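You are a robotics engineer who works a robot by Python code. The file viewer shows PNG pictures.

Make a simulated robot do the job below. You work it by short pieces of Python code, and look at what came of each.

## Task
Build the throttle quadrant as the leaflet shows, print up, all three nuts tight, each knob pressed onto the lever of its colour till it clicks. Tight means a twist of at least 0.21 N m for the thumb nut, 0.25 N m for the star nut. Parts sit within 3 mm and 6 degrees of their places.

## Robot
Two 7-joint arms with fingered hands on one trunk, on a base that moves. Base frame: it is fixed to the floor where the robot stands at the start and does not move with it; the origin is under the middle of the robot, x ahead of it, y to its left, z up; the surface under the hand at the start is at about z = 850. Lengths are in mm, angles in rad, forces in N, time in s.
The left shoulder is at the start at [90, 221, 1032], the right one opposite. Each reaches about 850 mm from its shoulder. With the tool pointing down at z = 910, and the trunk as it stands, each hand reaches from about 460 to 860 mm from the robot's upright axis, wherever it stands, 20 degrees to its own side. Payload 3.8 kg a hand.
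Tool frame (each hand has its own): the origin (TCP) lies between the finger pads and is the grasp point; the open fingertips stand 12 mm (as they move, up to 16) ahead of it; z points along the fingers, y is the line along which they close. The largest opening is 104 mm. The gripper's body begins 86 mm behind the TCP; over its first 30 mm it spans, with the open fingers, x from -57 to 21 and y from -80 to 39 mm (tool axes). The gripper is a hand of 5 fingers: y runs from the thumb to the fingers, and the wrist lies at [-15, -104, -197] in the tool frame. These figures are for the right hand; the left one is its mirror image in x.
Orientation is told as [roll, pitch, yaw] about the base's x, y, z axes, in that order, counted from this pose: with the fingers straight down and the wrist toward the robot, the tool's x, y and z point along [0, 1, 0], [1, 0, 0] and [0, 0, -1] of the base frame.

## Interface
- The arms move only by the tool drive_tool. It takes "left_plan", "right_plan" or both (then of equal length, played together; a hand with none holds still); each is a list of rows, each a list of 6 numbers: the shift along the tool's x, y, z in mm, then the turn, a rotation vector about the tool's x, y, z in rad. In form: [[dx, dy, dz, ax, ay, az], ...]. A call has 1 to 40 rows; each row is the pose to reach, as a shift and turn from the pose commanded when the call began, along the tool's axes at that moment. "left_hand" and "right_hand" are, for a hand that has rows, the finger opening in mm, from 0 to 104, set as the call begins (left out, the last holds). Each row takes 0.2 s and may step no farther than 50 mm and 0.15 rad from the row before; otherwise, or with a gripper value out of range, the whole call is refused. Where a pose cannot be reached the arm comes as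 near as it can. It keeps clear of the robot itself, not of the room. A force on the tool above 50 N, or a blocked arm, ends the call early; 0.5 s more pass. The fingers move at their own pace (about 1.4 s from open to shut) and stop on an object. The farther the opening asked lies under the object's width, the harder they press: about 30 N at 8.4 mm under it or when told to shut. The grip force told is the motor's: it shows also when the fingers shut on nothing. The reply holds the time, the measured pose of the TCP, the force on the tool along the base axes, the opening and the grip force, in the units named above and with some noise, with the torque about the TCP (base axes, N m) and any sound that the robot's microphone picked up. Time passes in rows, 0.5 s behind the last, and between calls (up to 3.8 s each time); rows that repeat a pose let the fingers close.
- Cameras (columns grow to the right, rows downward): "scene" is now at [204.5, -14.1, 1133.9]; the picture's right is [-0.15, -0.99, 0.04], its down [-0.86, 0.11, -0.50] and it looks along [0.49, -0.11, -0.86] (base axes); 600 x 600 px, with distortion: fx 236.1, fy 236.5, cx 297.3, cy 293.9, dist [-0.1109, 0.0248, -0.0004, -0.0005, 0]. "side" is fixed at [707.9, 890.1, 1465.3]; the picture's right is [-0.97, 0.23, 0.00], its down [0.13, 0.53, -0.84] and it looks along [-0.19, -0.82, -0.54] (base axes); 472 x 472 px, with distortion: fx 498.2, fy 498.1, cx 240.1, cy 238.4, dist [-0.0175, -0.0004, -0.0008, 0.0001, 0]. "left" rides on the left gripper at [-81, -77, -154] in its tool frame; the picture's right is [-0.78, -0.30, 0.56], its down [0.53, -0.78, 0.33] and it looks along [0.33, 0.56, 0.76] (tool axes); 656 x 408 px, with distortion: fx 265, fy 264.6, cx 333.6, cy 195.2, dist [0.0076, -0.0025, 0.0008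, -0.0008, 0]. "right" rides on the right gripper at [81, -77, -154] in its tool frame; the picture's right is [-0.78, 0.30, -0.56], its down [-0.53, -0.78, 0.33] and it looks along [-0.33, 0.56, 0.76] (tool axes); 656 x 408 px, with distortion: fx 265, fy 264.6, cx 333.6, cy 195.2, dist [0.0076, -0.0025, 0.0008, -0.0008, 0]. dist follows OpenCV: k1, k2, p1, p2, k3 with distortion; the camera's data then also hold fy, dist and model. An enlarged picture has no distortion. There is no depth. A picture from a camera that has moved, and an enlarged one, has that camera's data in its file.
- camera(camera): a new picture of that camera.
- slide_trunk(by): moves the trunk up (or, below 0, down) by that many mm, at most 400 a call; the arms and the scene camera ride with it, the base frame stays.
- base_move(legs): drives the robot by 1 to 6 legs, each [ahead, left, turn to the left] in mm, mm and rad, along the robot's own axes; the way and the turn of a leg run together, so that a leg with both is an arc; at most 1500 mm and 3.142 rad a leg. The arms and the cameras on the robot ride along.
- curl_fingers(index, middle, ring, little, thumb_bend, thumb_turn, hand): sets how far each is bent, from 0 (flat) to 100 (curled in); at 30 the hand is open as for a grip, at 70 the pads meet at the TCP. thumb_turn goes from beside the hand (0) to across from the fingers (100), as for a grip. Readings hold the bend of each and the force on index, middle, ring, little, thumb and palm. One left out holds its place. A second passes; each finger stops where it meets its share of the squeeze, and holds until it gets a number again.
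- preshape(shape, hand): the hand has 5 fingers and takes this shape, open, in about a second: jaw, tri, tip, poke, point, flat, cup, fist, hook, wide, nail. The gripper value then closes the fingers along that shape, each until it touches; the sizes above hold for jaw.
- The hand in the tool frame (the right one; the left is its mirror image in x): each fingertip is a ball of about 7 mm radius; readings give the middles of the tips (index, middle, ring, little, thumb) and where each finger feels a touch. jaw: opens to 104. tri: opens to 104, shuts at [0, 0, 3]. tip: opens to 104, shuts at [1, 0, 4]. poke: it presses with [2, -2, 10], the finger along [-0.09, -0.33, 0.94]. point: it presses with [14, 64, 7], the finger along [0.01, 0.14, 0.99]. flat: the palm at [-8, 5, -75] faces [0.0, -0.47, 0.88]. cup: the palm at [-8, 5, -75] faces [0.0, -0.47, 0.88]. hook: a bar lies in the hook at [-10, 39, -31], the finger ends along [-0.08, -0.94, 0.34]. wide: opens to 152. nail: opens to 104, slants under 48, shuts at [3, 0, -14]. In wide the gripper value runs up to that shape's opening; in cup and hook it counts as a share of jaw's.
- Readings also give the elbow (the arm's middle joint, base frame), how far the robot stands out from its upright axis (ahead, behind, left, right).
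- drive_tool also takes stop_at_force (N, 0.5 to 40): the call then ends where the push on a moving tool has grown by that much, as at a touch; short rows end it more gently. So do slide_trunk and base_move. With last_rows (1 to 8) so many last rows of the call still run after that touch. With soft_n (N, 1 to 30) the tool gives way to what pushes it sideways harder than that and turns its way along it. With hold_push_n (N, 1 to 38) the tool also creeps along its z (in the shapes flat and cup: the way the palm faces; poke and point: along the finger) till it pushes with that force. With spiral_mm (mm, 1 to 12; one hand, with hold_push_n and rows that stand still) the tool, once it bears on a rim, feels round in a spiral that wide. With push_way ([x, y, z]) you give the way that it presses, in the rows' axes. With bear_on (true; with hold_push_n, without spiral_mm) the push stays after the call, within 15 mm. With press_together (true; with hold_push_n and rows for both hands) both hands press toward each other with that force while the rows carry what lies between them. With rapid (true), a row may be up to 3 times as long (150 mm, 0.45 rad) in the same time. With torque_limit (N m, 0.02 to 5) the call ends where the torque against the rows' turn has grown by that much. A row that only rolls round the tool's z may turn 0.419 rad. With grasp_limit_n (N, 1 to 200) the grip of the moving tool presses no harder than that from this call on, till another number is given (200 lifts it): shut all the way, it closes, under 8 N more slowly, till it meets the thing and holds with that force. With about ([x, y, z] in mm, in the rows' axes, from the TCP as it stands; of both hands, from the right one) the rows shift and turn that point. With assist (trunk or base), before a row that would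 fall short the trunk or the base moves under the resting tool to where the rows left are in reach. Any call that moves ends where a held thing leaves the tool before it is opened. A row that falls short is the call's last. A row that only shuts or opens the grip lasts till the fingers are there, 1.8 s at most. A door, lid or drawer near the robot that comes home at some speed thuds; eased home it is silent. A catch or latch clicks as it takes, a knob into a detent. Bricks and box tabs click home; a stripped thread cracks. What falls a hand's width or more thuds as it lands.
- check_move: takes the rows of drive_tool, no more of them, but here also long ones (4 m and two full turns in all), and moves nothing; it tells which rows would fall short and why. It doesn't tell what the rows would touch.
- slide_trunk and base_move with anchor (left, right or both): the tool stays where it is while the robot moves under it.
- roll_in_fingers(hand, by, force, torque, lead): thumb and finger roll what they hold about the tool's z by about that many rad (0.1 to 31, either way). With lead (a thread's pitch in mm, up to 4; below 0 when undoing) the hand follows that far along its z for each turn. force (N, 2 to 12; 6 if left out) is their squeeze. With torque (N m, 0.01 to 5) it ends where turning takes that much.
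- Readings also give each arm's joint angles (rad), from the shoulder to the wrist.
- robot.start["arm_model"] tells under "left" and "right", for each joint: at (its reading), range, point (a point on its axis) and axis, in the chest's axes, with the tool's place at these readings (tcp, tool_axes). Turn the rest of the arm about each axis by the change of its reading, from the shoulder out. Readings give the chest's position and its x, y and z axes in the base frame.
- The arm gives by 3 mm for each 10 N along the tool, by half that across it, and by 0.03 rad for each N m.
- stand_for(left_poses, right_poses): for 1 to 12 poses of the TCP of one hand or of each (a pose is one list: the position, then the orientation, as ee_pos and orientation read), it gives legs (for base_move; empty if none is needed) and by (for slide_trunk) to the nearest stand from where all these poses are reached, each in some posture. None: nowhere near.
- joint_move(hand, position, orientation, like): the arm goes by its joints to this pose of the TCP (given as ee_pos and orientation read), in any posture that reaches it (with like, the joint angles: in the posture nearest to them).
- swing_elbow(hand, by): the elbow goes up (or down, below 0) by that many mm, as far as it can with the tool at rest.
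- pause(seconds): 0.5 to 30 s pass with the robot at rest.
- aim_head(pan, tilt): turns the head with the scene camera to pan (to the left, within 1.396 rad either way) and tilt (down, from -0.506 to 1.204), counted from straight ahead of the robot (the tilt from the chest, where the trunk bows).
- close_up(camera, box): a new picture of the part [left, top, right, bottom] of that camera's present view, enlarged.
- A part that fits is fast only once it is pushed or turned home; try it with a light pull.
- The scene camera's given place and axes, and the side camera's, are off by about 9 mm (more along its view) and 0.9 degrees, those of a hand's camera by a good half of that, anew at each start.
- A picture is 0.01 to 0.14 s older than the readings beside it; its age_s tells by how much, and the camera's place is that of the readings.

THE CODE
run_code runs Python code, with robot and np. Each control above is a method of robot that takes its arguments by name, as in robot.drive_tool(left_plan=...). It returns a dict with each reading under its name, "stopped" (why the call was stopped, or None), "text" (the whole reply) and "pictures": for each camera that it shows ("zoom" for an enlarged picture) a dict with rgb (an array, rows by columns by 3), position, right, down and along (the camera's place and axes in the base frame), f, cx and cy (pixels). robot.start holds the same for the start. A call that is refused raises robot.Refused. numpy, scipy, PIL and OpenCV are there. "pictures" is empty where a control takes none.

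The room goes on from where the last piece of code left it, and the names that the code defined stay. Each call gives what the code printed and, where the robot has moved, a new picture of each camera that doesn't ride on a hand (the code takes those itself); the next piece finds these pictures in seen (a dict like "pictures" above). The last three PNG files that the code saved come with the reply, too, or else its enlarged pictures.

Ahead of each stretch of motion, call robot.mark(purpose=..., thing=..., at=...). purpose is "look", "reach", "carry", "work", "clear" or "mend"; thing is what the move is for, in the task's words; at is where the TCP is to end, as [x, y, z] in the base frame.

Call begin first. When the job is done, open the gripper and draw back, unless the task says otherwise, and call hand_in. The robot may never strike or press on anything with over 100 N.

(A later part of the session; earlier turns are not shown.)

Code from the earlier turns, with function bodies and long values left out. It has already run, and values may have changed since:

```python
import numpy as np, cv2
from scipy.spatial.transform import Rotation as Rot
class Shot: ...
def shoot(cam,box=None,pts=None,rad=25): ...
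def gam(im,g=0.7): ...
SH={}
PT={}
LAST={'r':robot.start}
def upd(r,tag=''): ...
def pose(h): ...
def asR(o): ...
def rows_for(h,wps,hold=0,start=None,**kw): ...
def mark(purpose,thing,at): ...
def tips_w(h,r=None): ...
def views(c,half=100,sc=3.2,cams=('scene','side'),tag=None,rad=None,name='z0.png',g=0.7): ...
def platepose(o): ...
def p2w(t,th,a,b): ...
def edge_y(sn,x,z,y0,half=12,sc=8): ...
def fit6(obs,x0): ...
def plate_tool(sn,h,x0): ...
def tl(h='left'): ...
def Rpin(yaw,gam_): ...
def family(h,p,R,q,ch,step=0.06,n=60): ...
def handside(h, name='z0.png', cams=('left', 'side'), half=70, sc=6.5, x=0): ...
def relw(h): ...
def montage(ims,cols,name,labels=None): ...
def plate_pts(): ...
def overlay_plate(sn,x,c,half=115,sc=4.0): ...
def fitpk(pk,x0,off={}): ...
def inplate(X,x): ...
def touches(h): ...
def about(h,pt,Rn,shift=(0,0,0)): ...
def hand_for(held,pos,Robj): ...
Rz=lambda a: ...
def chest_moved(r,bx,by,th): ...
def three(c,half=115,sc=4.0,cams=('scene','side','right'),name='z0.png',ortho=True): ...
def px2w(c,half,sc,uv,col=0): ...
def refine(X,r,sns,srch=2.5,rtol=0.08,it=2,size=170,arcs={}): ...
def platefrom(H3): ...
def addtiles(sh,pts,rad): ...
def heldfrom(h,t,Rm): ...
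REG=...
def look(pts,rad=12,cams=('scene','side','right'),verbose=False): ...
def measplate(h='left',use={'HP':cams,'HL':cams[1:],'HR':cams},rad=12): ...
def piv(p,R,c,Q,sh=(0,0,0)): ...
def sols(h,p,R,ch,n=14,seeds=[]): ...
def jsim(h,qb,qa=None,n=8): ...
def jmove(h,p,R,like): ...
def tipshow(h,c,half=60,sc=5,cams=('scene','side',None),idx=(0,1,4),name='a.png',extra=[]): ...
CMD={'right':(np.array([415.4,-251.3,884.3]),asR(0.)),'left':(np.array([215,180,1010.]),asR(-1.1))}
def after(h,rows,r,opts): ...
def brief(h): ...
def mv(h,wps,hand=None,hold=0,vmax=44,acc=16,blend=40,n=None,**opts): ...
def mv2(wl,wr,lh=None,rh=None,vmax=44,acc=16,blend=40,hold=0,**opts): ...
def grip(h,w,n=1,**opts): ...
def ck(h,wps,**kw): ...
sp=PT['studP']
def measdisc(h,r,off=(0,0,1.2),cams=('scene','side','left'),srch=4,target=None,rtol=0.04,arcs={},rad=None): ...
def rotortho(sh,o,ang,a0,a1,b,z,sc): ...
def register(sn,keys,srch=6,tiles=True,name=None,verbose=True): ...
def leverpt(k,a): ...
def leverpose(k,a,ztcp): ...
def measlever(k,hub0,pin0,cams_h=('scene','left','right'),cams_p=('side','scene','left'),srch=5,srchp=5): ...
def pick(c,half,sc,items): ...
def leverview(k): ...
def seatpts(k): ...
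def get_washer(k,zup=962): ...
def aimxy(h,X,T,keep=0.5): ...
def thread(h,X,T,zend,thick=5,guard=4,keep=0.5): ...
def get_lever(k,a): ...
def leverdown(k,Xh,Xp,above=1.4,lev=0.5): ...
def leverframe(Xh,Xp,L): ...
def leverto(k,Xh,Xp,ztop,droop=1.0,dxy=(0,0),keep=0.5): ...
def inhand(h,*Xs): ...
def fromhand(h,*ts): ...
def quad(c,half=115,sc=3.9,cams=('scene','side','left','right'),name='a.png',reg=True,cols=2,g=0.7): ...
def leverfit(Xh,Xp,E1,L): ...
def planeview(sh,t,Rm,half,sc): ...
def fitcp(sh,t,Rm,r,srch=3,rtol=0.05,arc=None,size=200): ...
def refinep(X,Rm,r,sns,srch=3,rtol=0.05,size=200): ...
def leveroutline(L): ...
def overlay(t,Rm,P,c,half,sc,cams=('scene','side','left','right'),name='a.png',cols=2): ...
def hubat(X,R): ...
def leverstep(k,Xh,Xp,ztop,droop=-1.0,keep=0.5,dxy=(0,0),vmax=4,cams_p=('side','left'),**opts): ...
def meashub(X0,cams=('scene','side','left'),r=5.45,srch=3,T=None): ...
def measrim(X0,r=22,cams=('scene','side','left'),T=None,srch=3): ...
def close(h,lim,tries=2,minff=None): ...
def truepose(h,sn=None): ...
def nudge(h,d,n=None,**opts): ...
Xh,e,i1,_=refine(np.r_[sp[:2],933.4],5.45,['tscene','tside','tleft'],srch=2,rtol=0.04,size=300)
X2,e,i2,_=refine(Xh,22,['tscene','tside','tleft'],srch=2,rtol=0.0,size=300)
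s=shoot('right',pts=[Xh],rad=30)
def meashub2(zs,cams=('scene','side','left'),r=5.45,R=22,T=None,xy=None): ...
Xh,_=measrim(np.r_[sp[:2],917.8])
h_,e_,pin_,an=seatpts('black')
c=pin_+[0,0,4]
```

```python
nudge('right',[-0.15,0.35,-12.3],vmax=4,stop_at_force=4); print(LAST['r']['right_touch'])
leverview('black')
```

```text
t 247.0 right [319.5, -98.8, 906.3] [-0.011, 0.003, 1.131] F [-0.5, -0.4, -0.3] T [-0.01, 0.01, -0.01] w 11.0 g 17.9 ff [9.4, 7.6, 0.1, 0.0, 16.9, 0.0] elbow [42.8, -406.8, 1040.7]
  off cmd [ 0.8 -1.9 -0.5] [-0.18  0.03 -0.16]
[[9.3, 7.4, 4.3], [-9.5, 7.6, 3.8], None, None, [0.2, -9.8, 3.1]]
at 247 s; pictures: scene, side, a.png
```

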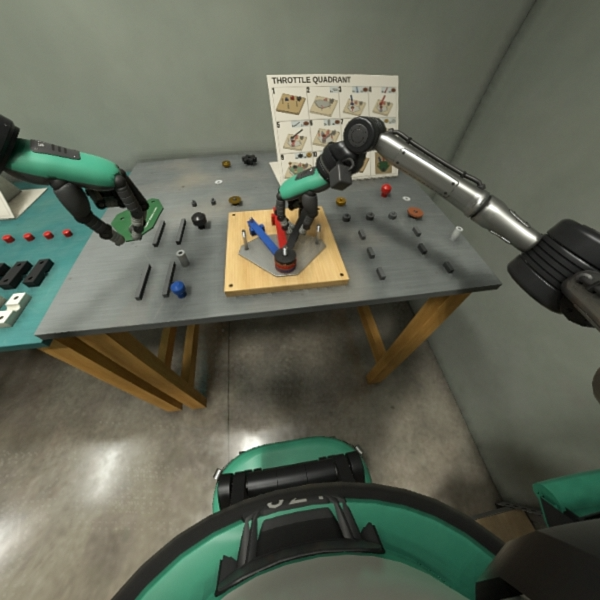

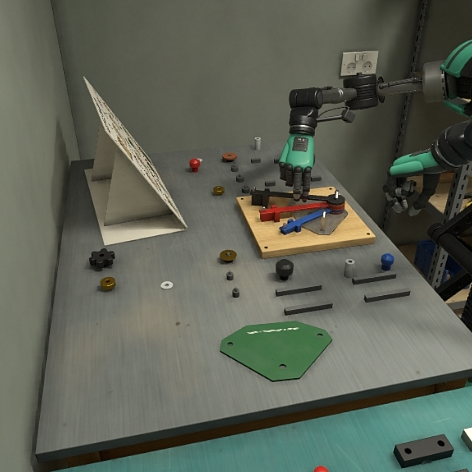

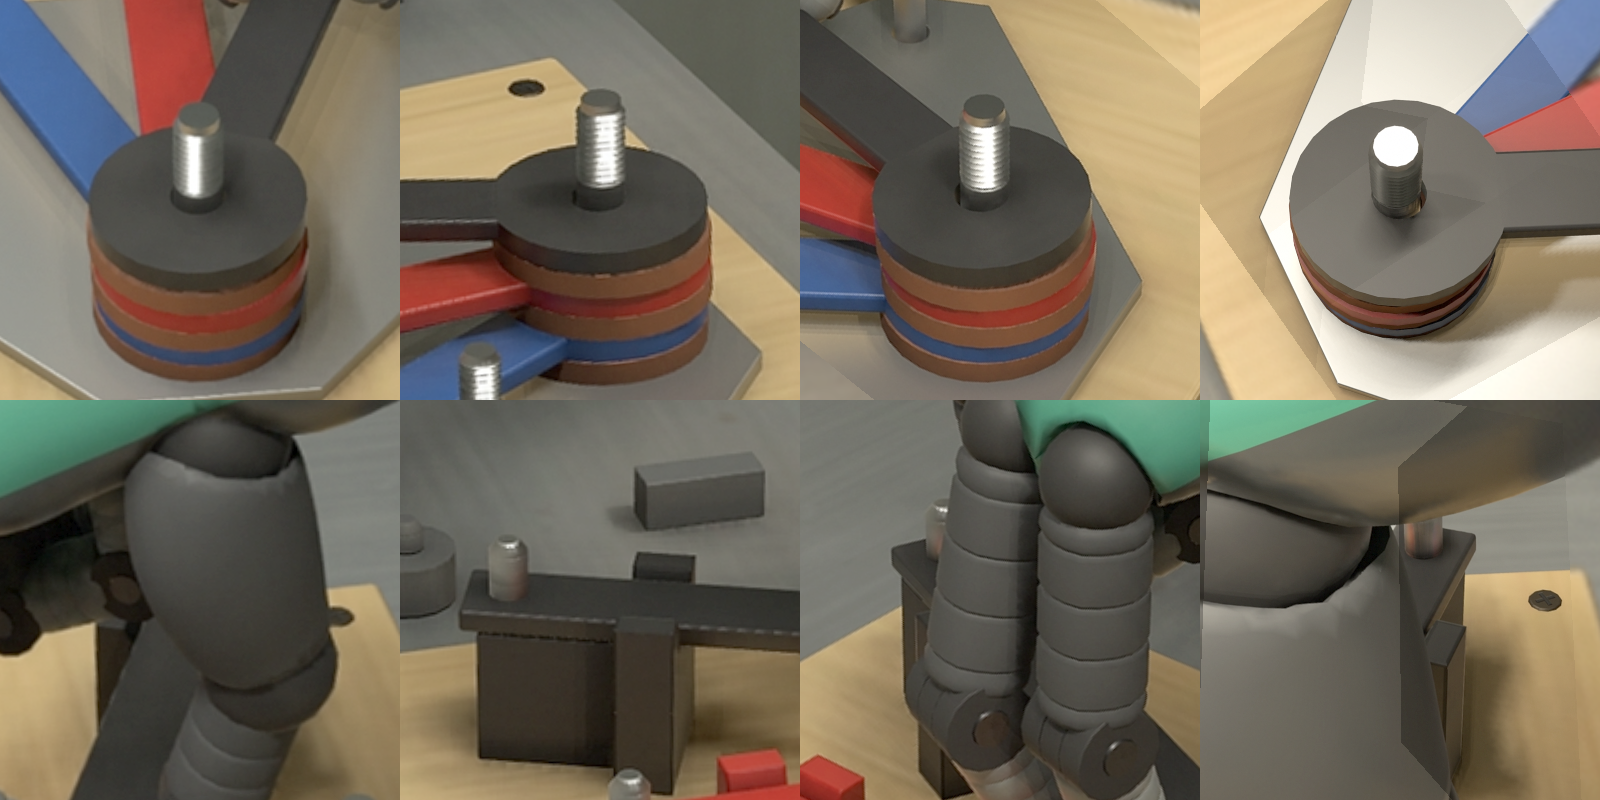

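```python
def release_up(h,w,dz,still=2,vmax=24,**opts):
    pc,Rc=CMD[h]; rows=[[0.]*6]*still+rows_for(h,[(pc+[0,0,dz],Rc)],start=CMD[h],vmax=vmax,acc=10)
    r=upd(robot.drive_tool(**{h+'_plan':rows,h+'_hand':float(w)},**opts)); brief(h); after(h,rows,r,opts); return r
p,R=CMD['right']
mark('clear','black lever',p+[0,0,45])
release_up('right',23,45)
def get_washer(k,zup=962,hand=54):
    p,R=CMD['right']; g=np.r_[PT[k][:2]+[0.5,0.8],868.9]
    mark('reach','brown washer',g)
    mv('right',[(np.r_[g[0]-15,g[1]+35,955],0.1),(g+[0,0,30],0.),(g,0.,0.35)],blend=25,hand=hand)
    assert np.linalg.norm(pose('right')[0]-g)<4
    r=close('right',15); assert 30<r['right_gripper_width']<42 and min(r['right_finger forces'][i] for i in(0,1,4))>3
    mark('carry','brown washer',[sp[0],sp[1],917])
    mv('right',[(g+[0,0,30],0.),([g[0]-30,g[1]+46,962],0.1),([sp[0]+8,sp[1]-9,958],0.48),([sp[0]+1.4,sp[1]-1.7,937.5],0.5,0.6)],blend=30)
    return measdisc('right',5.5,target=sp,cams=('scene','left','right'),srch=5)
X=get_washer('brown4')
h_,e_,pin_,an=seatpts('black')
ims=[gam(shoot(cam,pts=[Y],rad=40).facing(Y,40,5)[0],0.55) for cam in('side','left') for Y in(h_,e_)]; montage(ims,4,'b.png')
```

```text
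t 249.6 right [319.6, -96.6, 952.9] [-0.011, 0.003, 1.131] F [-0.2, 0.0, 0.1] T [-0.01, -0.02, 0.02] w 21.2 g 0.1 ff [0.0, 0.0, 0.1, 0.0, 0.0, 0.0] elbow [46.8, -404.0, 1058.3]
  off cmd [0.9 0.3 1.1] [-0.18  0.03 -0.16]
t 252.9 right [414.5, -455.9, 870.4] [-0.005, 0.0, -0.004] F [-0.2, 0.4, -0.8] T [-0.03, -0.01, -0.01] w 51.9 g 0.1 ff [0.0, 0.0, 0.0, 0.0, 0.1, 0.1] elbow [-20.2, -476.8, 1056.5]
  off cmd [-2.9 -1.3  1.5] [-0.29  0.   -0.23]
t 254.0 right [414.7, -455.9, 870.0] [-0.005, 0.0, -0.004] F [0.01, 0.18, -0.04] T [0.01, 0.02, 0.0] w 35.9 g 10.2 ff [3.9, 3.6, 0.0, 0.1, 7.1, 0.1] elbow [-17.6, -476.9, 1059.4]
  off cmd [-2.7 -1.3  1.1] [-0.29  0.   -0.23]
   tips [[9.5, 25.8, 3.8], [-8.9, 24.4, 3.8], [-25.1, -5.5, -56.6], [-36.1, -8.2, -63.3], [0.0, -25.8, 3.2]] touch [[6.8, 21.1, 3.9], [-7.4, 21.2, 3.3], None, None, [2.1, -20.1, 3.1]]
t 254.7 right [414.7, -455.9, 870.0] [-0.005, 0.0, -0.004] F [0.17, 0.34, 0.08] T [0.01, 0.0, 0.02] w 35.1 g 10.2 ff [5.9, 4.1, 0.1, 0.0, 9.3, 0.0] elbow [-17.6, -476.9, 1059.4]
   tips [[9.2, 25.1, 4.7], [-8.9, 24.4, 3.8], [-24.2, -7.5, -62.6], [-35.6, -8.1, -68.1], [0.3, -25.0, 3.2]] touch [[8.0, 20.5, 4.0], [-7.2, 20.0, 3.8], None, None, [2.4, -19.6, 3.2]]
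t 257.9 right [249.7, -68.5, 940.1] [0.002, 0.002, 0.493] F [-0.7, 0.1, -0.5] T [-0.01, -0.01, -0.01] w 35.3 g 10.6 ff [5.8, 4.0, 0.1, 0.0, 9.2, 0.1] elbow [35.9, -421.3, 1058.8]
  off cmd [ 4.  -1.   2.6] [ 0.05  0.16 -0.4 ]
disc [247.81 -65.94 938.07] res [0.18 0.11 0.22] in tool [ 3.14 -0.45  2.03] ('off', array([ 3.47, -0.16, 10.01]))
at 258 s; pictures: scene, side, a.png, b.png
```

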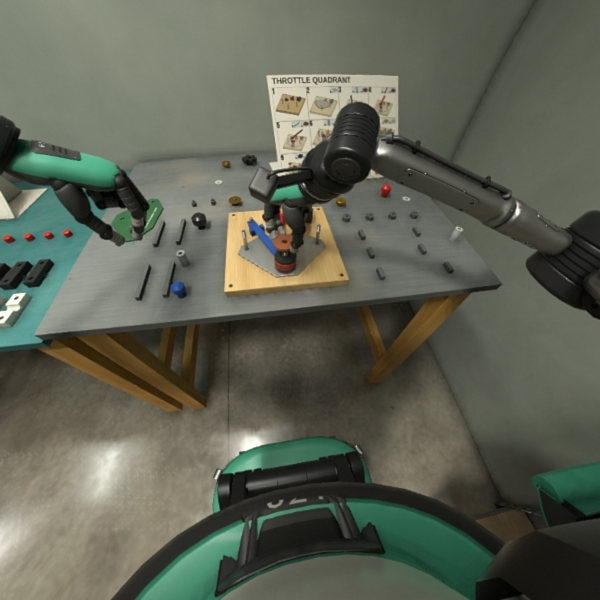

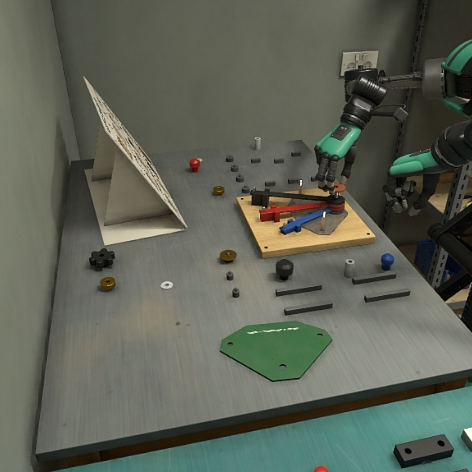

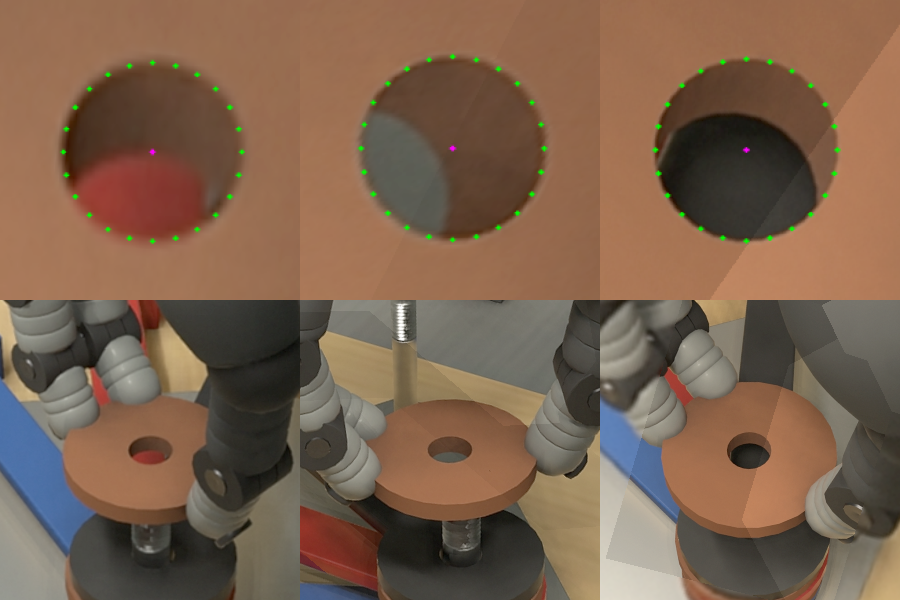

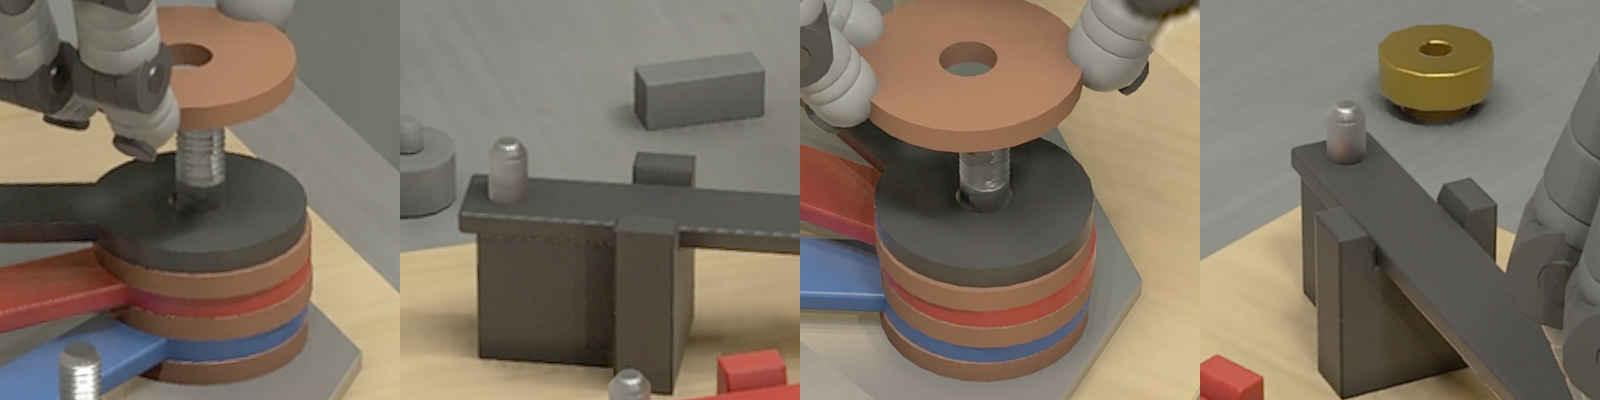

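```python
nudge('right',[-2.9,0.0,-2.5],vmax=3)
X=measdisc('right',5.5,off=(3.1,-0.4,2),target=sp,cams=('scene','left','right'),srch=4)
```

```text
t 259.0 right [243.8, -67.7, 935.8] [0.002, 0.002, 0.493] F [0.6, -0.4, 1.0] T [-0.02, 0.02, -0.03] w 35.3 g 10.7 ff [6.0, 4.0, 0.0, 0.1, 9.1, 0.1] elbow [35.3, -424.5, 1055.6]
  off cmd [ 1.  -0.2  0.8] [ 0.05  0.16 -0.4 ]
disc [243.44 -65.88 934.55] res [0.28 0.15 0.4 ] in tool [1.77 0.55 1.25] ('off', array([-0.9 , -0.1 ,  6.49]))
at 259 s; pictures: scene, side, a.png
```

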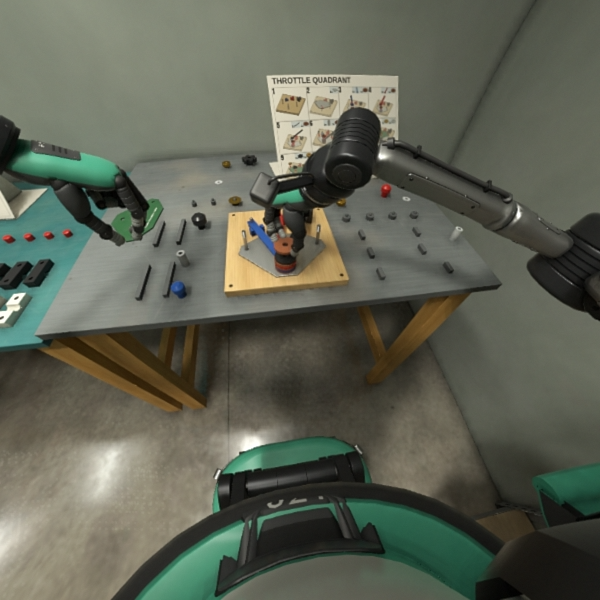

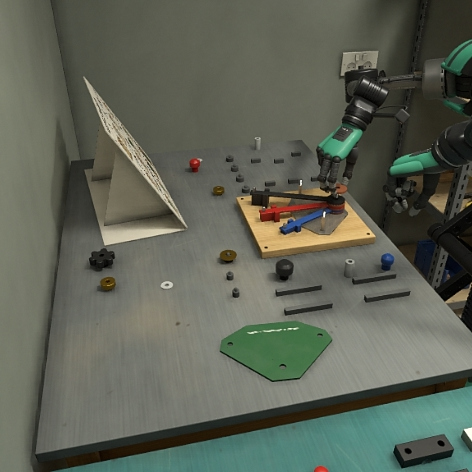

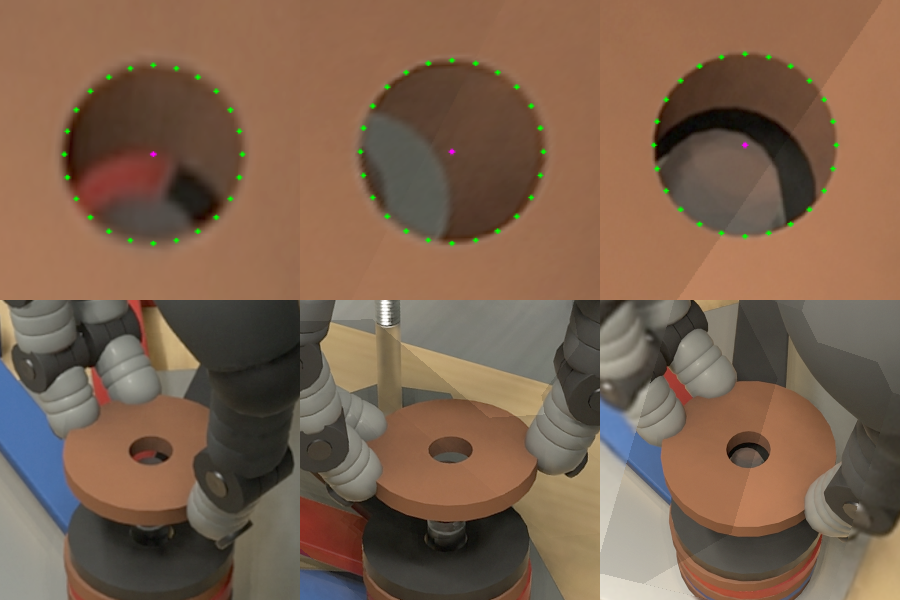

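```python
pc,Rc=CMD['right']
mv('right',[(pc+[0.5,0.1,-0.6],Rc,0.5),(pc+[0.5,0.1,-6],Rc,0.5),(np.r_[pc[:2]+[0.5,0.1],912.5],Rc)],vmax=5,acc=3,blend=0.3,stop_at_force=4)
views(np.r_[sp[:2],pose('right')[0][2]],45,5,cams=('scene','side','left'))
```

```text
t 261.5 right [244.2, -68.2, 914.7] [0.002, 0.0, 0.492] F [-0.4, -0.5, 4.0] T [0.0, -0.06, -0.02] w 34.5 g 15.7 ff [8.7, 9.5, 0.0, 0.1, 13.9, 0.0] elbow [30.3, -427.2, 1049.7]
  STOPPED: stopped in row 8 (right hand): the force on the tool changed by as much as was asked; the commanded pose now lies on the row's line, as far along as the tool got
  > stopped in row 8 (right hand): the force on the tool changed by as much as was asked; the commanded pose now lies on the row's line, as far along as the tool got
  (cmd reset; off [ 0.9 -0.8  2.2] )
at 261 s; pictures: scene, side, z0.png
```

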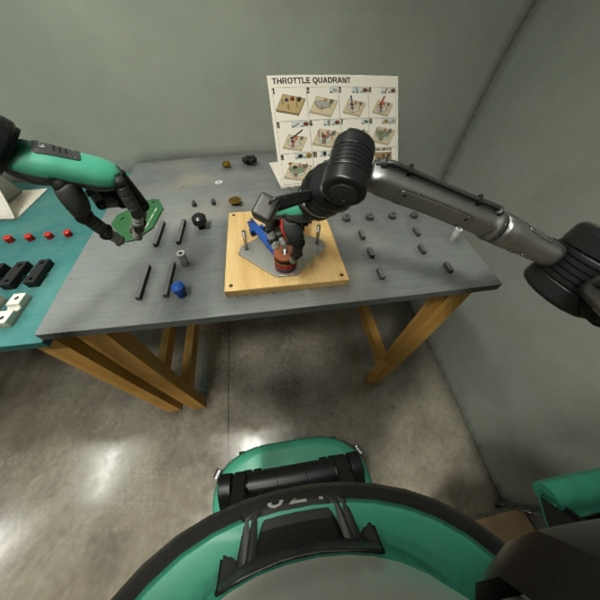

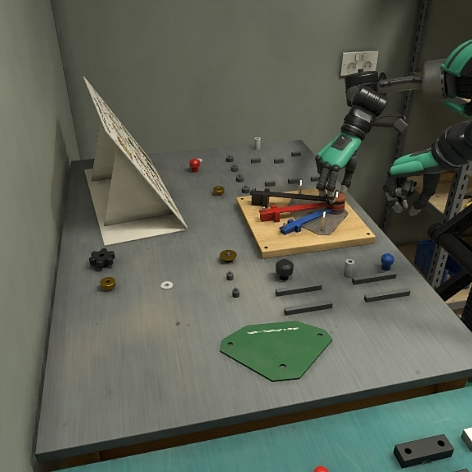

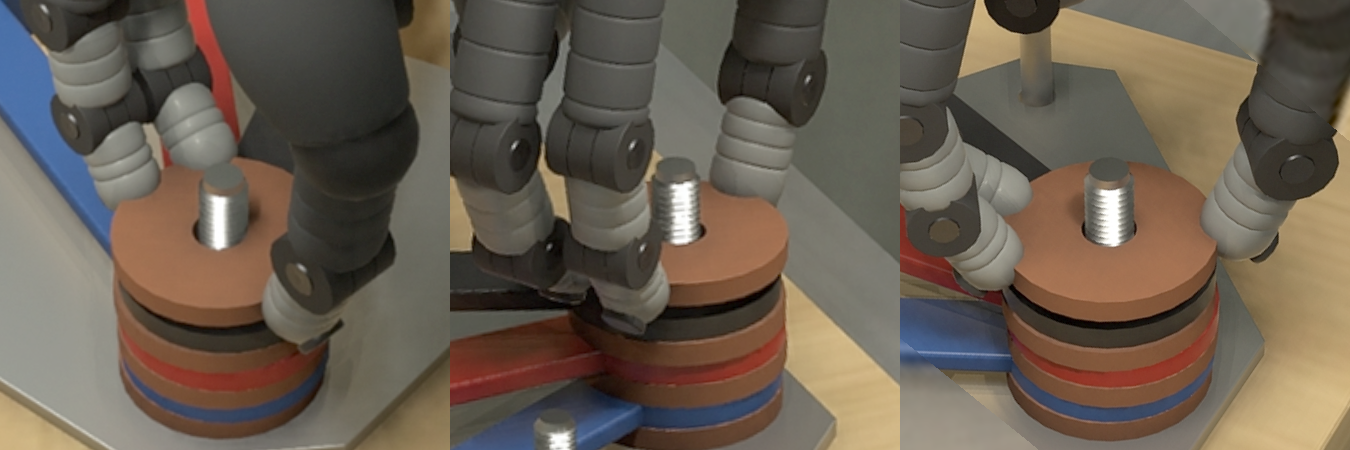

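```python
p,R=CMD['right']
mark('clear','brown washer',p+[0,0,40])
release_up('right',47,40)
g=PT['spacerR'].copy()+[3.0,0.5,0]; g[2]=882.5
wps=[([290,-300,958],0.15),(g+[-3,15,50],-0.1),(g+[0,0,22],-0.1),(g,-0.1,0.3)]
ck('right',wps)
mark('reach','spacer',g)
mv('right',wps,hand=32,blend=20)
print(tips_w('right')[[0,1,4]])
_=measrim(np.r_[sp[:2],910.1])
tipshow('right',g,half=40,sc=7)
```

```text
t 264.0 right [245.2, -68.1, 954.6] [0.002, 0.003, 0.493] F [-0.1, 0.5, 0.4] T [0.0, -0.01, 0.0] w 47.2 g 0.0 ff [0.0, 0.1, 0.0, 0.1, 0.1, 0.1] elbow [35.5, -422.2, 1062.2]
  off cmd [ 1.   0.1 -0.1] [-0.08  0.15  0.06]
15 rows: every row is in reach
t 268.1 right [318.4, -523.8, 883.6] [-0.005, 0.002, -0.095] F [0.2, -0.1, 0.0] T [0.05, -0.02, 0.0] w 32.9 g 0.0 ff [0.1, 0.1, 0.0, 0.0, 0.1, 0.0] elbow [-117.2, -532.1, 1089.9]
  off cmd [ 2.6 -1.7  1.1] [-0.27  0.14  0.29]
[[ 341.86 -516.82  878.91]
 [ 340.54 -534.87  879.6 ]
 [ 294.33 -521.22  881.55]]
rim [243.91 -65.66 910.02] [0.04 0.09 0.05] off [ -0.43   0.12 -18.04] vs rigid [-0.4  0.1 -0.1]
at 268 s; pictures: scene, side, a.png
```

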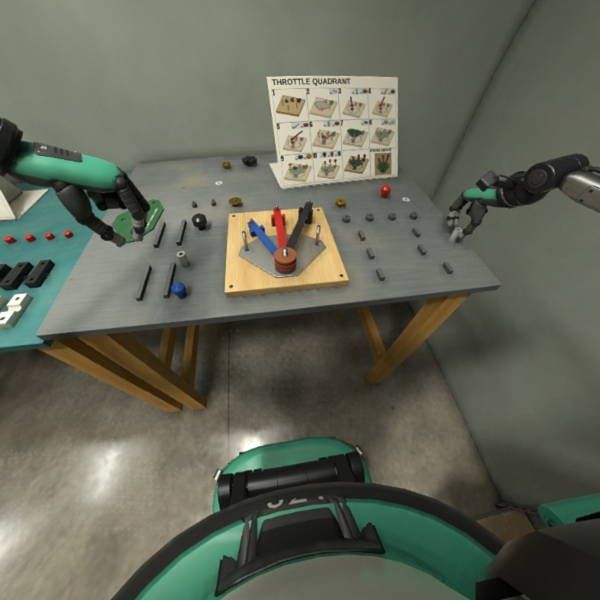

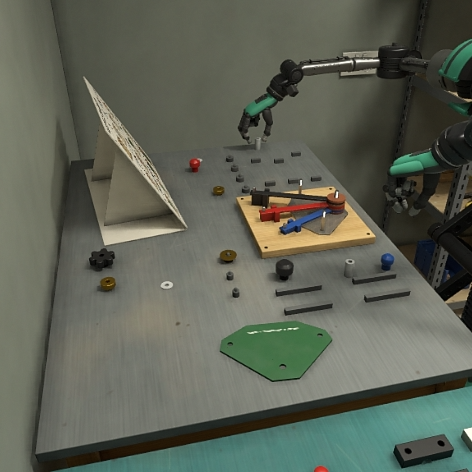

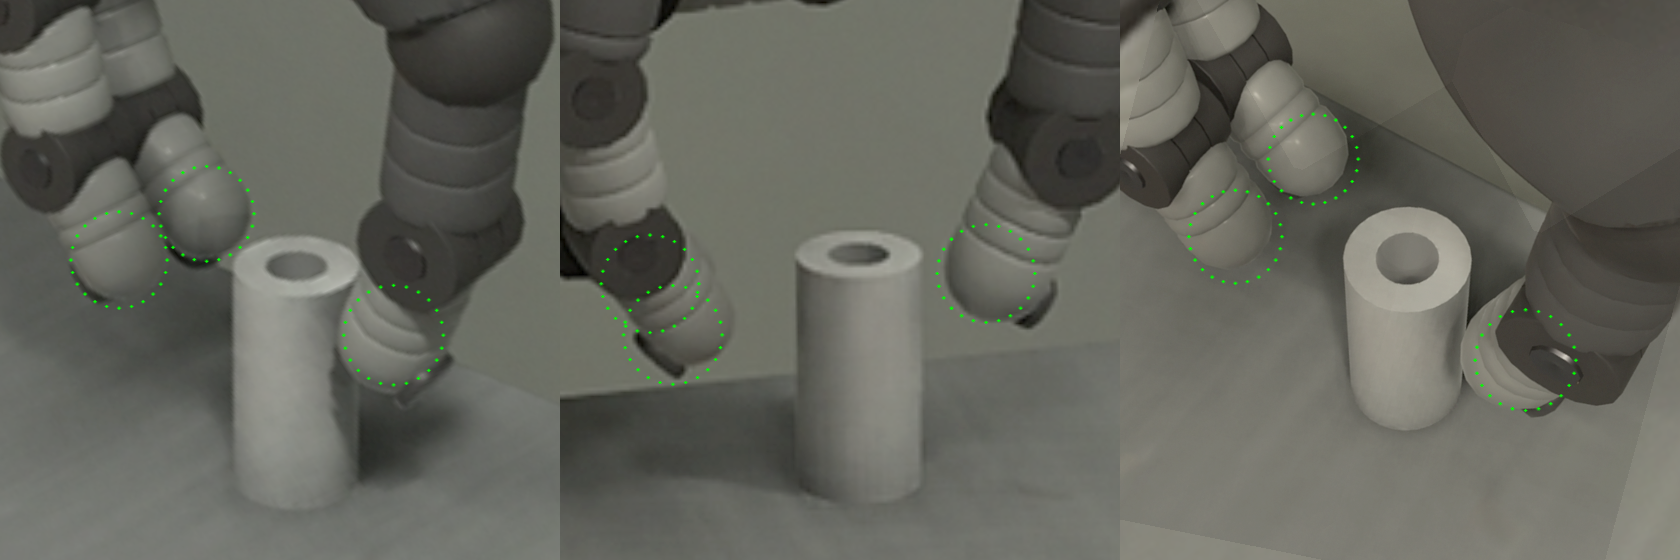

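```python
nudge('right',[-3.2,1.5,-1.5],vmax=3)
print(tips_w('right')[[0,1,4]]-PT['spacerR'])
T=tips_w('right')[[0,1,4]]-PT['spacerR']; cen=(T[0]+T[1])/4+T[2]/2; print(cen)
if abs(cen[0]-0.3)<2.0 and abs(cen[1])<2: close('right',7.5)
tipshow('right',g,half=40,sc=7)
```

```text
t 269.0 right [313.8, -520.7, 882.6] [-0.008, 0.002, -0.096] F [0.2, 0.3, 0.9] T [-0.02, -0.02, -0.05] w 32.9 g 0.2 ff [0.0, 0.0, 0.1, 0.1, 0.1, 0.0] elbow [-122.1, -531.8, 1094.3]
  off cmd [ 1.2 -0.1  1.6] [-0.44  0.16  0.23]
[[ 24.46   8.82  -8.03]
 [ 23.13  -9.23  -7.28]
 [-23.07   4.48  -5.36]]
[ 0.36  2.14 -6.51]
at 269 s; pictures: scene, side, a.png
```

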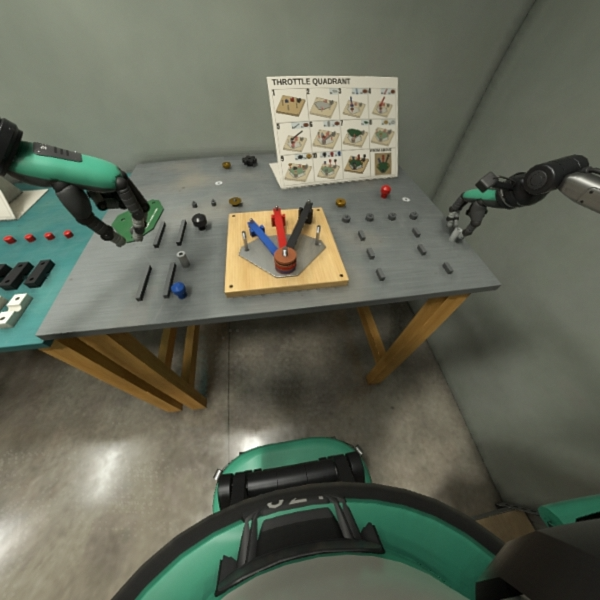

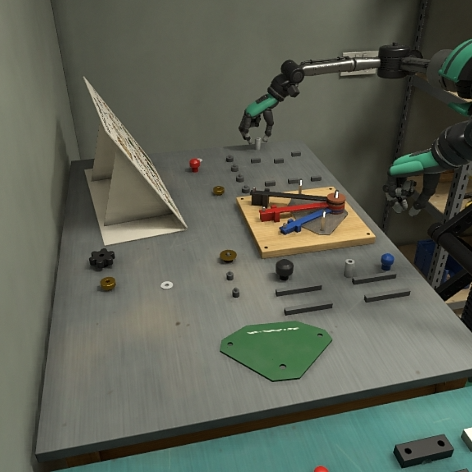

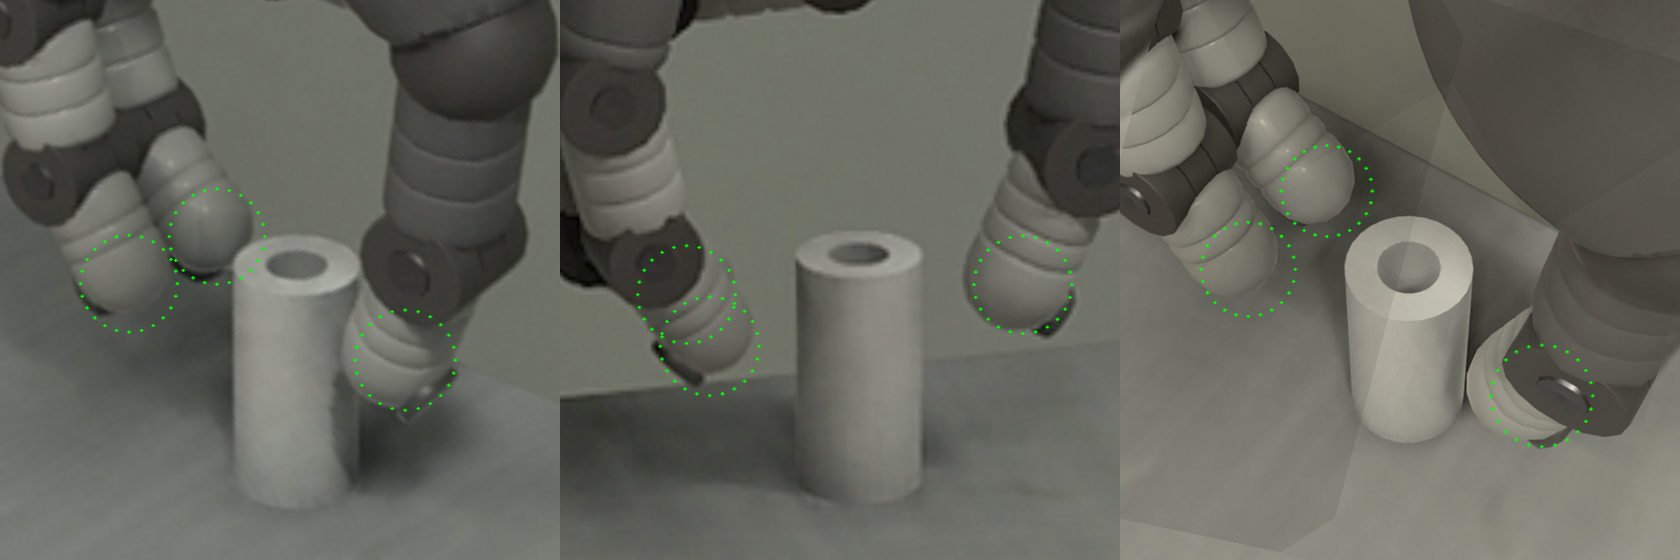

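```python
nudge('right',[-0.5,-1.6,-0.5],vmax=3)
T=tips_w('right')[[0,1,4]]-PT['spacerR']; cen=(T[0]+T[1])/4+T[2]/2; print(cen)
if abs(cen[0]-0.3)<2.5 and abs(cen[1])<2: close('right',7.5)
tipshow('right',g,half=40,sc=7)
```

```text
t 269.6 right [313.7, -521.8, 882.5] [-0.005, 0.002, -0.097] F [-0.1, -0.3, 0.3] T [0.02, 0.01, -0.01] w 32.9 g 0.0 ff [0.0, 0.0, 0.0, 0.0, 0.0, 0.0] elbow [-118.9, -531.5, 1089.6]
  off cmd [1.6 0.4 2. ] [-0.27  0.14  0.17]
[ 0.26  1.05 -6.61]
t 271.1 right [313.9, -521.6, 882.6] [-0.005, 0.002, -0.097] F [0.23, 0.02, 0.25] T [0.03, -0.02, 0.01] w 10.8 g 5.2 ff [1.7, 2.6, 0.0, 0.0, 3.8, 0.1] elbow [-118.9, -531.5, 1089.6]
  off cmd [1.8 0.6 2.1] [-0.27  0.14  0.17]
   tips [[9.1, 12.2, 4.2], [-9.0, 13.4, 4.7], [-25.1, -6.0, -57.0], [-36.1, -8.8, -62.5], [-0.7, -12.8, 2.7]] touch [[4.3, 7.6, 4.0], [-5.0, 7.1, 4.3], None, None, [0.7, -6.0, 2.7]]
at 271 s; pictures: scene, side, a.png
```

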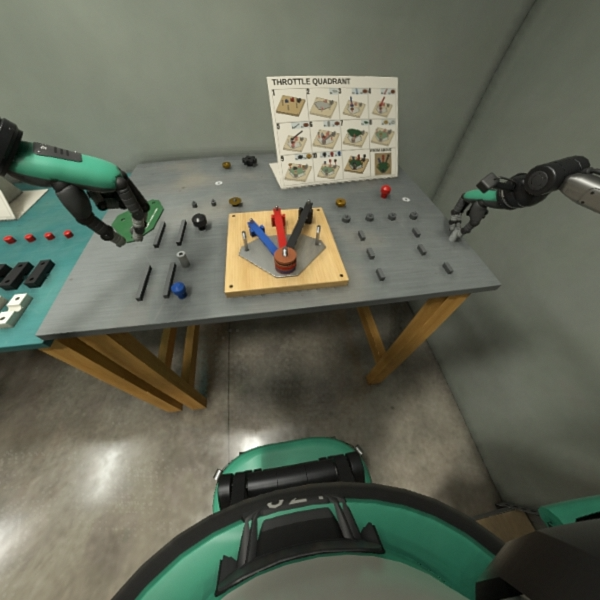

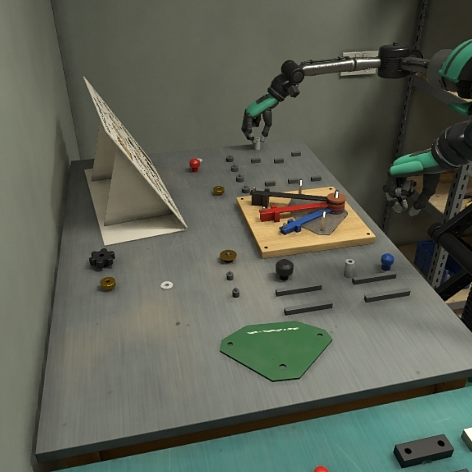

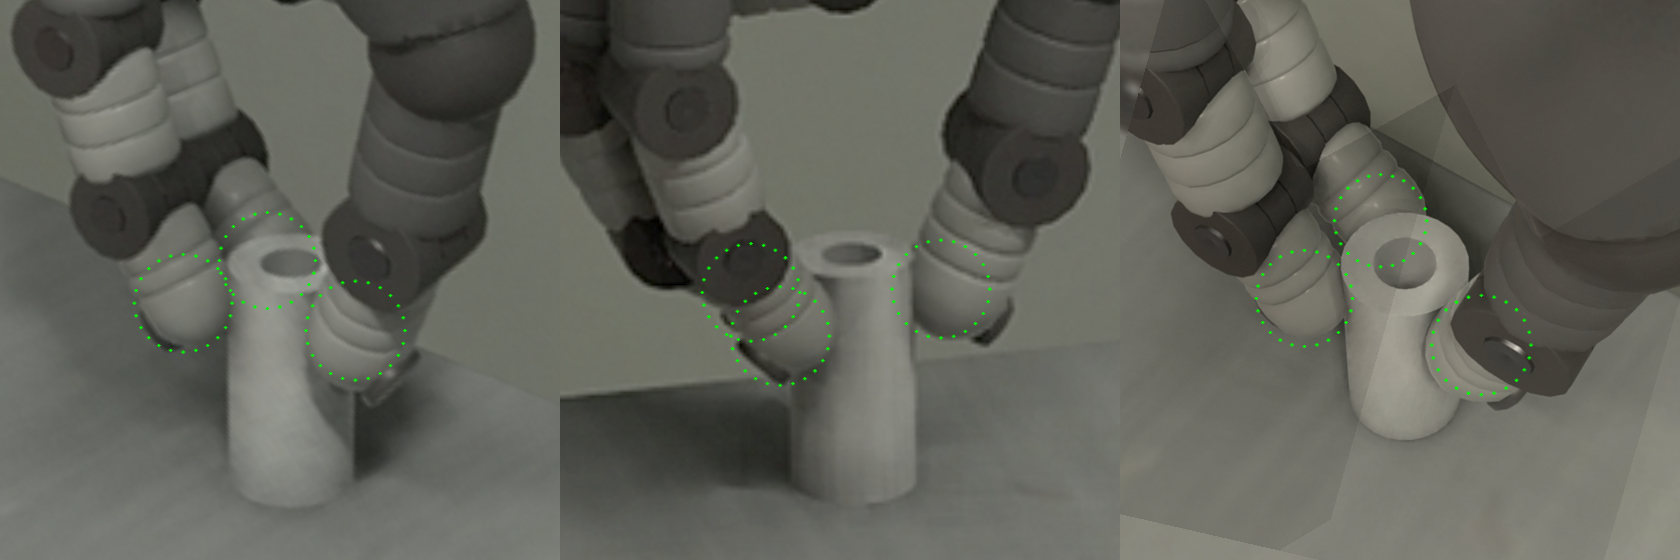

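```python
sR=PT['studR']; sL=PT['studL']
def edgeoff(sh,X,r,hh=1.5,srch=4,sc=12):
    half=r+srch+2; im,topx,toxn=sh.facing(X,half,sc); n=im.shape[0]; m=(n-1)/2
    f=np.log(im.astype(np.float32)+12); f=cv2.GaussianBlur(f,(0,0),1.5); rows=f[int(m-hh*sc):int(m+hh*sc)+1].mean(0)
    g=np.sqrt(np.linalg.norm(np.gradient(rows,axis=0),axis=1)+1e-4); xs=np.arange(n); best=(-1,0,r)
    for rr in np.arange(r-0.35,r+0.36,0.05):
        d=np.arange(-srch,srch,0.04); s=np.interp(m+(d-rr)*sc,xs,g)*np.interp(m+(d+rr)*sc,xs,g); i=np.argmax(s)
        if s[i]>best[0]: best=(s[i],d[i],rr)
    o,_=sh.pose(); w=X-o; rt=np.cross(w,[0,0,1.]); rt/=np.linalg.norm(rt); v=gam(im).copy()
    for sg in(-1,1): u=int(round(m+(best[1]+sg*best[2])*sc)); cv2.line(v,(u,int(m-hh*sc)),(u,int(m+hh*sc)),(0,255,0),1)
    return best[1],rt[:2],v
def axis_at(sns,X,r,**kw):
    o=[edgeoff(SH[s],X,r,**kw) for s in sns]; A=np.array([x[1] for x in o]); b=np.array([x[0] for x in o]); d=np.linalg.lstsq(A,b,rcond=None)[0]
    return np.r_[X[:2]+d,X[2]],(A@d-b).round(2),[cv2.resize(x[2],(240,240)) for x in o]
def measspacer(h,T,top_t=(0,1.5,-3.3),cams=('scene','side','left'),camtop=None):
    p,R=pose(h); top=p+R@np.array(top_t); camtop=camtop or ('scene',h)
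    look([top-[0,0,22]],34,list(dict.fromkeys(cams+camtop))); sns=['t'+c for c in cams]
    Xt,e,i0,_=refine(top,4.5,['t'+c for c in camtop],srch=4,size=240)
    A,ea,i1=axis_at(sns,np.r_[Xt[:2],Xt[2]-19],9); B,eb,i2=axis_at(sns,np.r_[A[:2],Xt[2]-31],9)
    tilt=(B-Xt)[:2]/31; bot=np.r_[B[:2]+tilt*4,Xt[2]-35]
    print('top',(Xt-T).round(2),e.round(2),'mid',(A-T).round(2),ea,'low',(B-T).round(2),eb,'\nbottom',(bot-T).round(2),'tilt deg',np.degrees(tilt).round(1))
    montage(i0+i1+i2+[gam(SH[s].facing(bot,24,5)[0]) for s in sns],len(i0+i1)+1,'a.png'); return Xt,bot
pc,Rc=CMD['right']; Rp=asR(0.2); ph=np.r_[sR[:2],961.5]-Rp@np.array([0,1.5,0])
mark('carry','spacer',np.r_[ph[:2],907])
mv('right',[(pc+[0,0,45],Rc,0.7),([305,-400,975],0.0),(ph+[0,-6,20],Rp),(ph,Rp,0.4)],blend=25,grasp_limit_n=10,hand=0)
REG['scene']=['FL','FR','NL','NR','brass','studL','studP','washL','greenHP']; REG['left']=['NL','NR','studL','studP']; REG['right']=['FL','NL','NR','studL','studP','brass']
Xt,bot=measspacer('right',sR)
```

```text
t 274.4 right [304.2, -145.0, 963.3] [-0.003, 0.004, 0.202] F [0.3, 0.2, 0.1] T [-0.02, -0.02, 0.0] w 10.7 g 7.3 ff [4.1, 6.4, 0.0, 0.0, 6.6, 0.0] elbow [23.5, -441.0, 1068.9]
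  off cmd [-0.2  0.4  1.8] [-0.21  0.19  0.11]
top [-1.04 -0.16 40.4 ] [0.14 0.14] mid [-1.74 -0.16 21.4 ] [-0.29 -0.26  0.37] low [-2.52  0.41  9.4 ] [-0.12 -0.11  0.16] 
bottom [-2.72  0.48  5.4 ] tilt deg [-2.7  1.1]
at 274 s; pictures: scene, side, a.png
```

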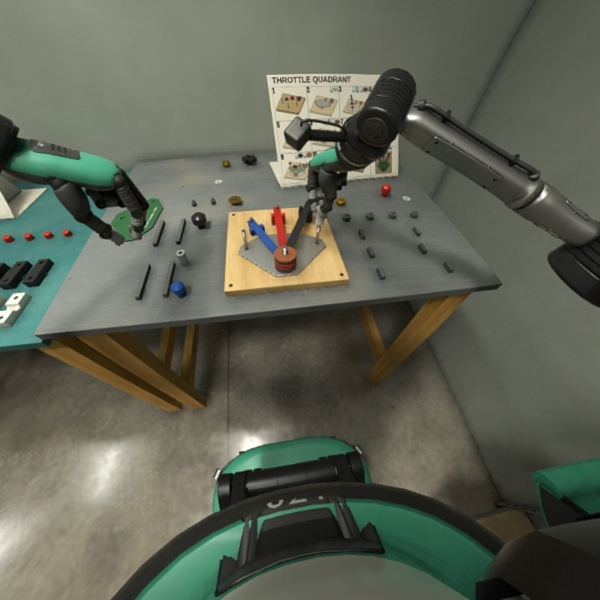

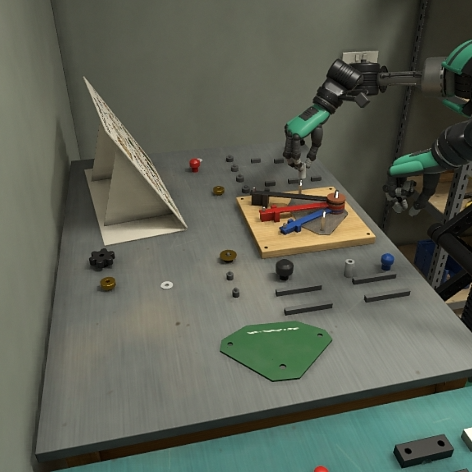

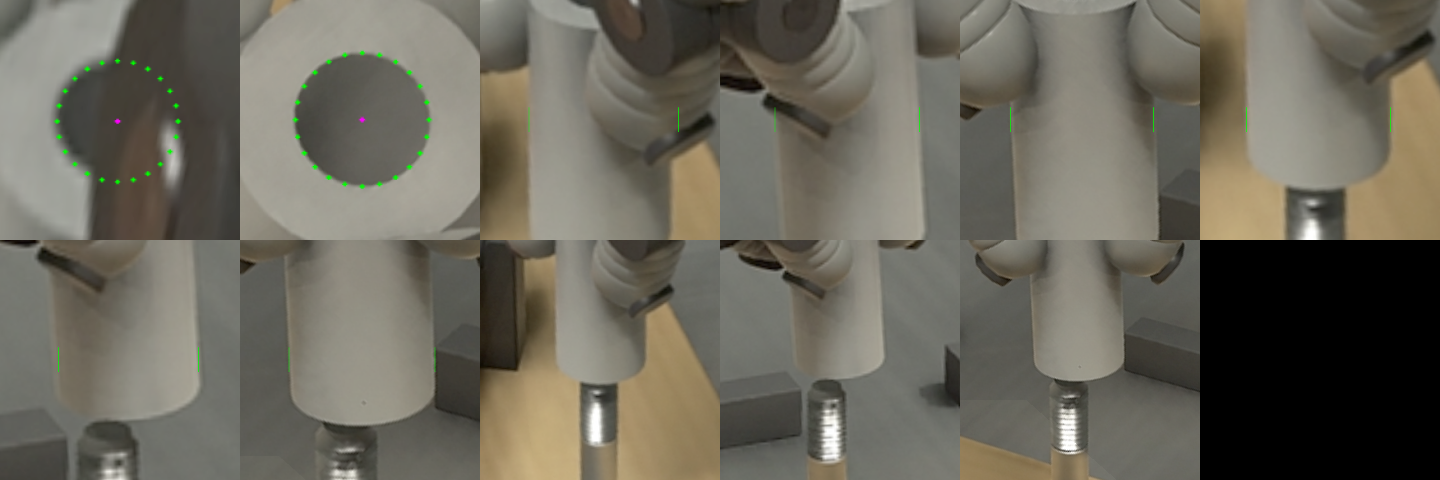

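```python
def spacerdown(h,T,Xt,bot,gain=0.85,depth=10,guard=3):
    pc,Rc=CMD[h]; ax_=(Xt-bot)/np.linalg.norm(Xt-bot); Q=Rot.from_rotvec(np.cross(ax_,[0,0,1.])*0.9).as_matrix()
    d=np.r_[(T-bot)[:2]*gain,0]; gap=bot[2]-T[2]
    W=lambda dz,v:(*piv(pc,Rc,bot,Q,d+[0,0,-dz]),v)
    mv(h,[W(max(gap-3,0.5),0.8),W(gap+3,0.4),W(gap+depth,0.8)],vmax=5,acc=3,blend=0.3,stop_at_force=guard)
spacerdown('right',sR,Xt,bot)
views(np.r_[sR[:2],930],36,6,cams=('scene','side','left'))
```

```text
t 276.9 right [306.8, -145.4, 947.4] [-0.034, -0.037, 0.201] F [-0.1, 0.3, 0.2] T [0.01, 0.03, 0.01] w 10.1 g 7.2 ff [3.1, 4.8, 0.0, 0.1, 6.6, 0.0] elbow [19.9, -444.5, 1060.1]
  off cmd [ 1.4 -0.1  1.3] [-0.54  0.    0.01]
at 277 s; pictures: scene, side, z0.png
```

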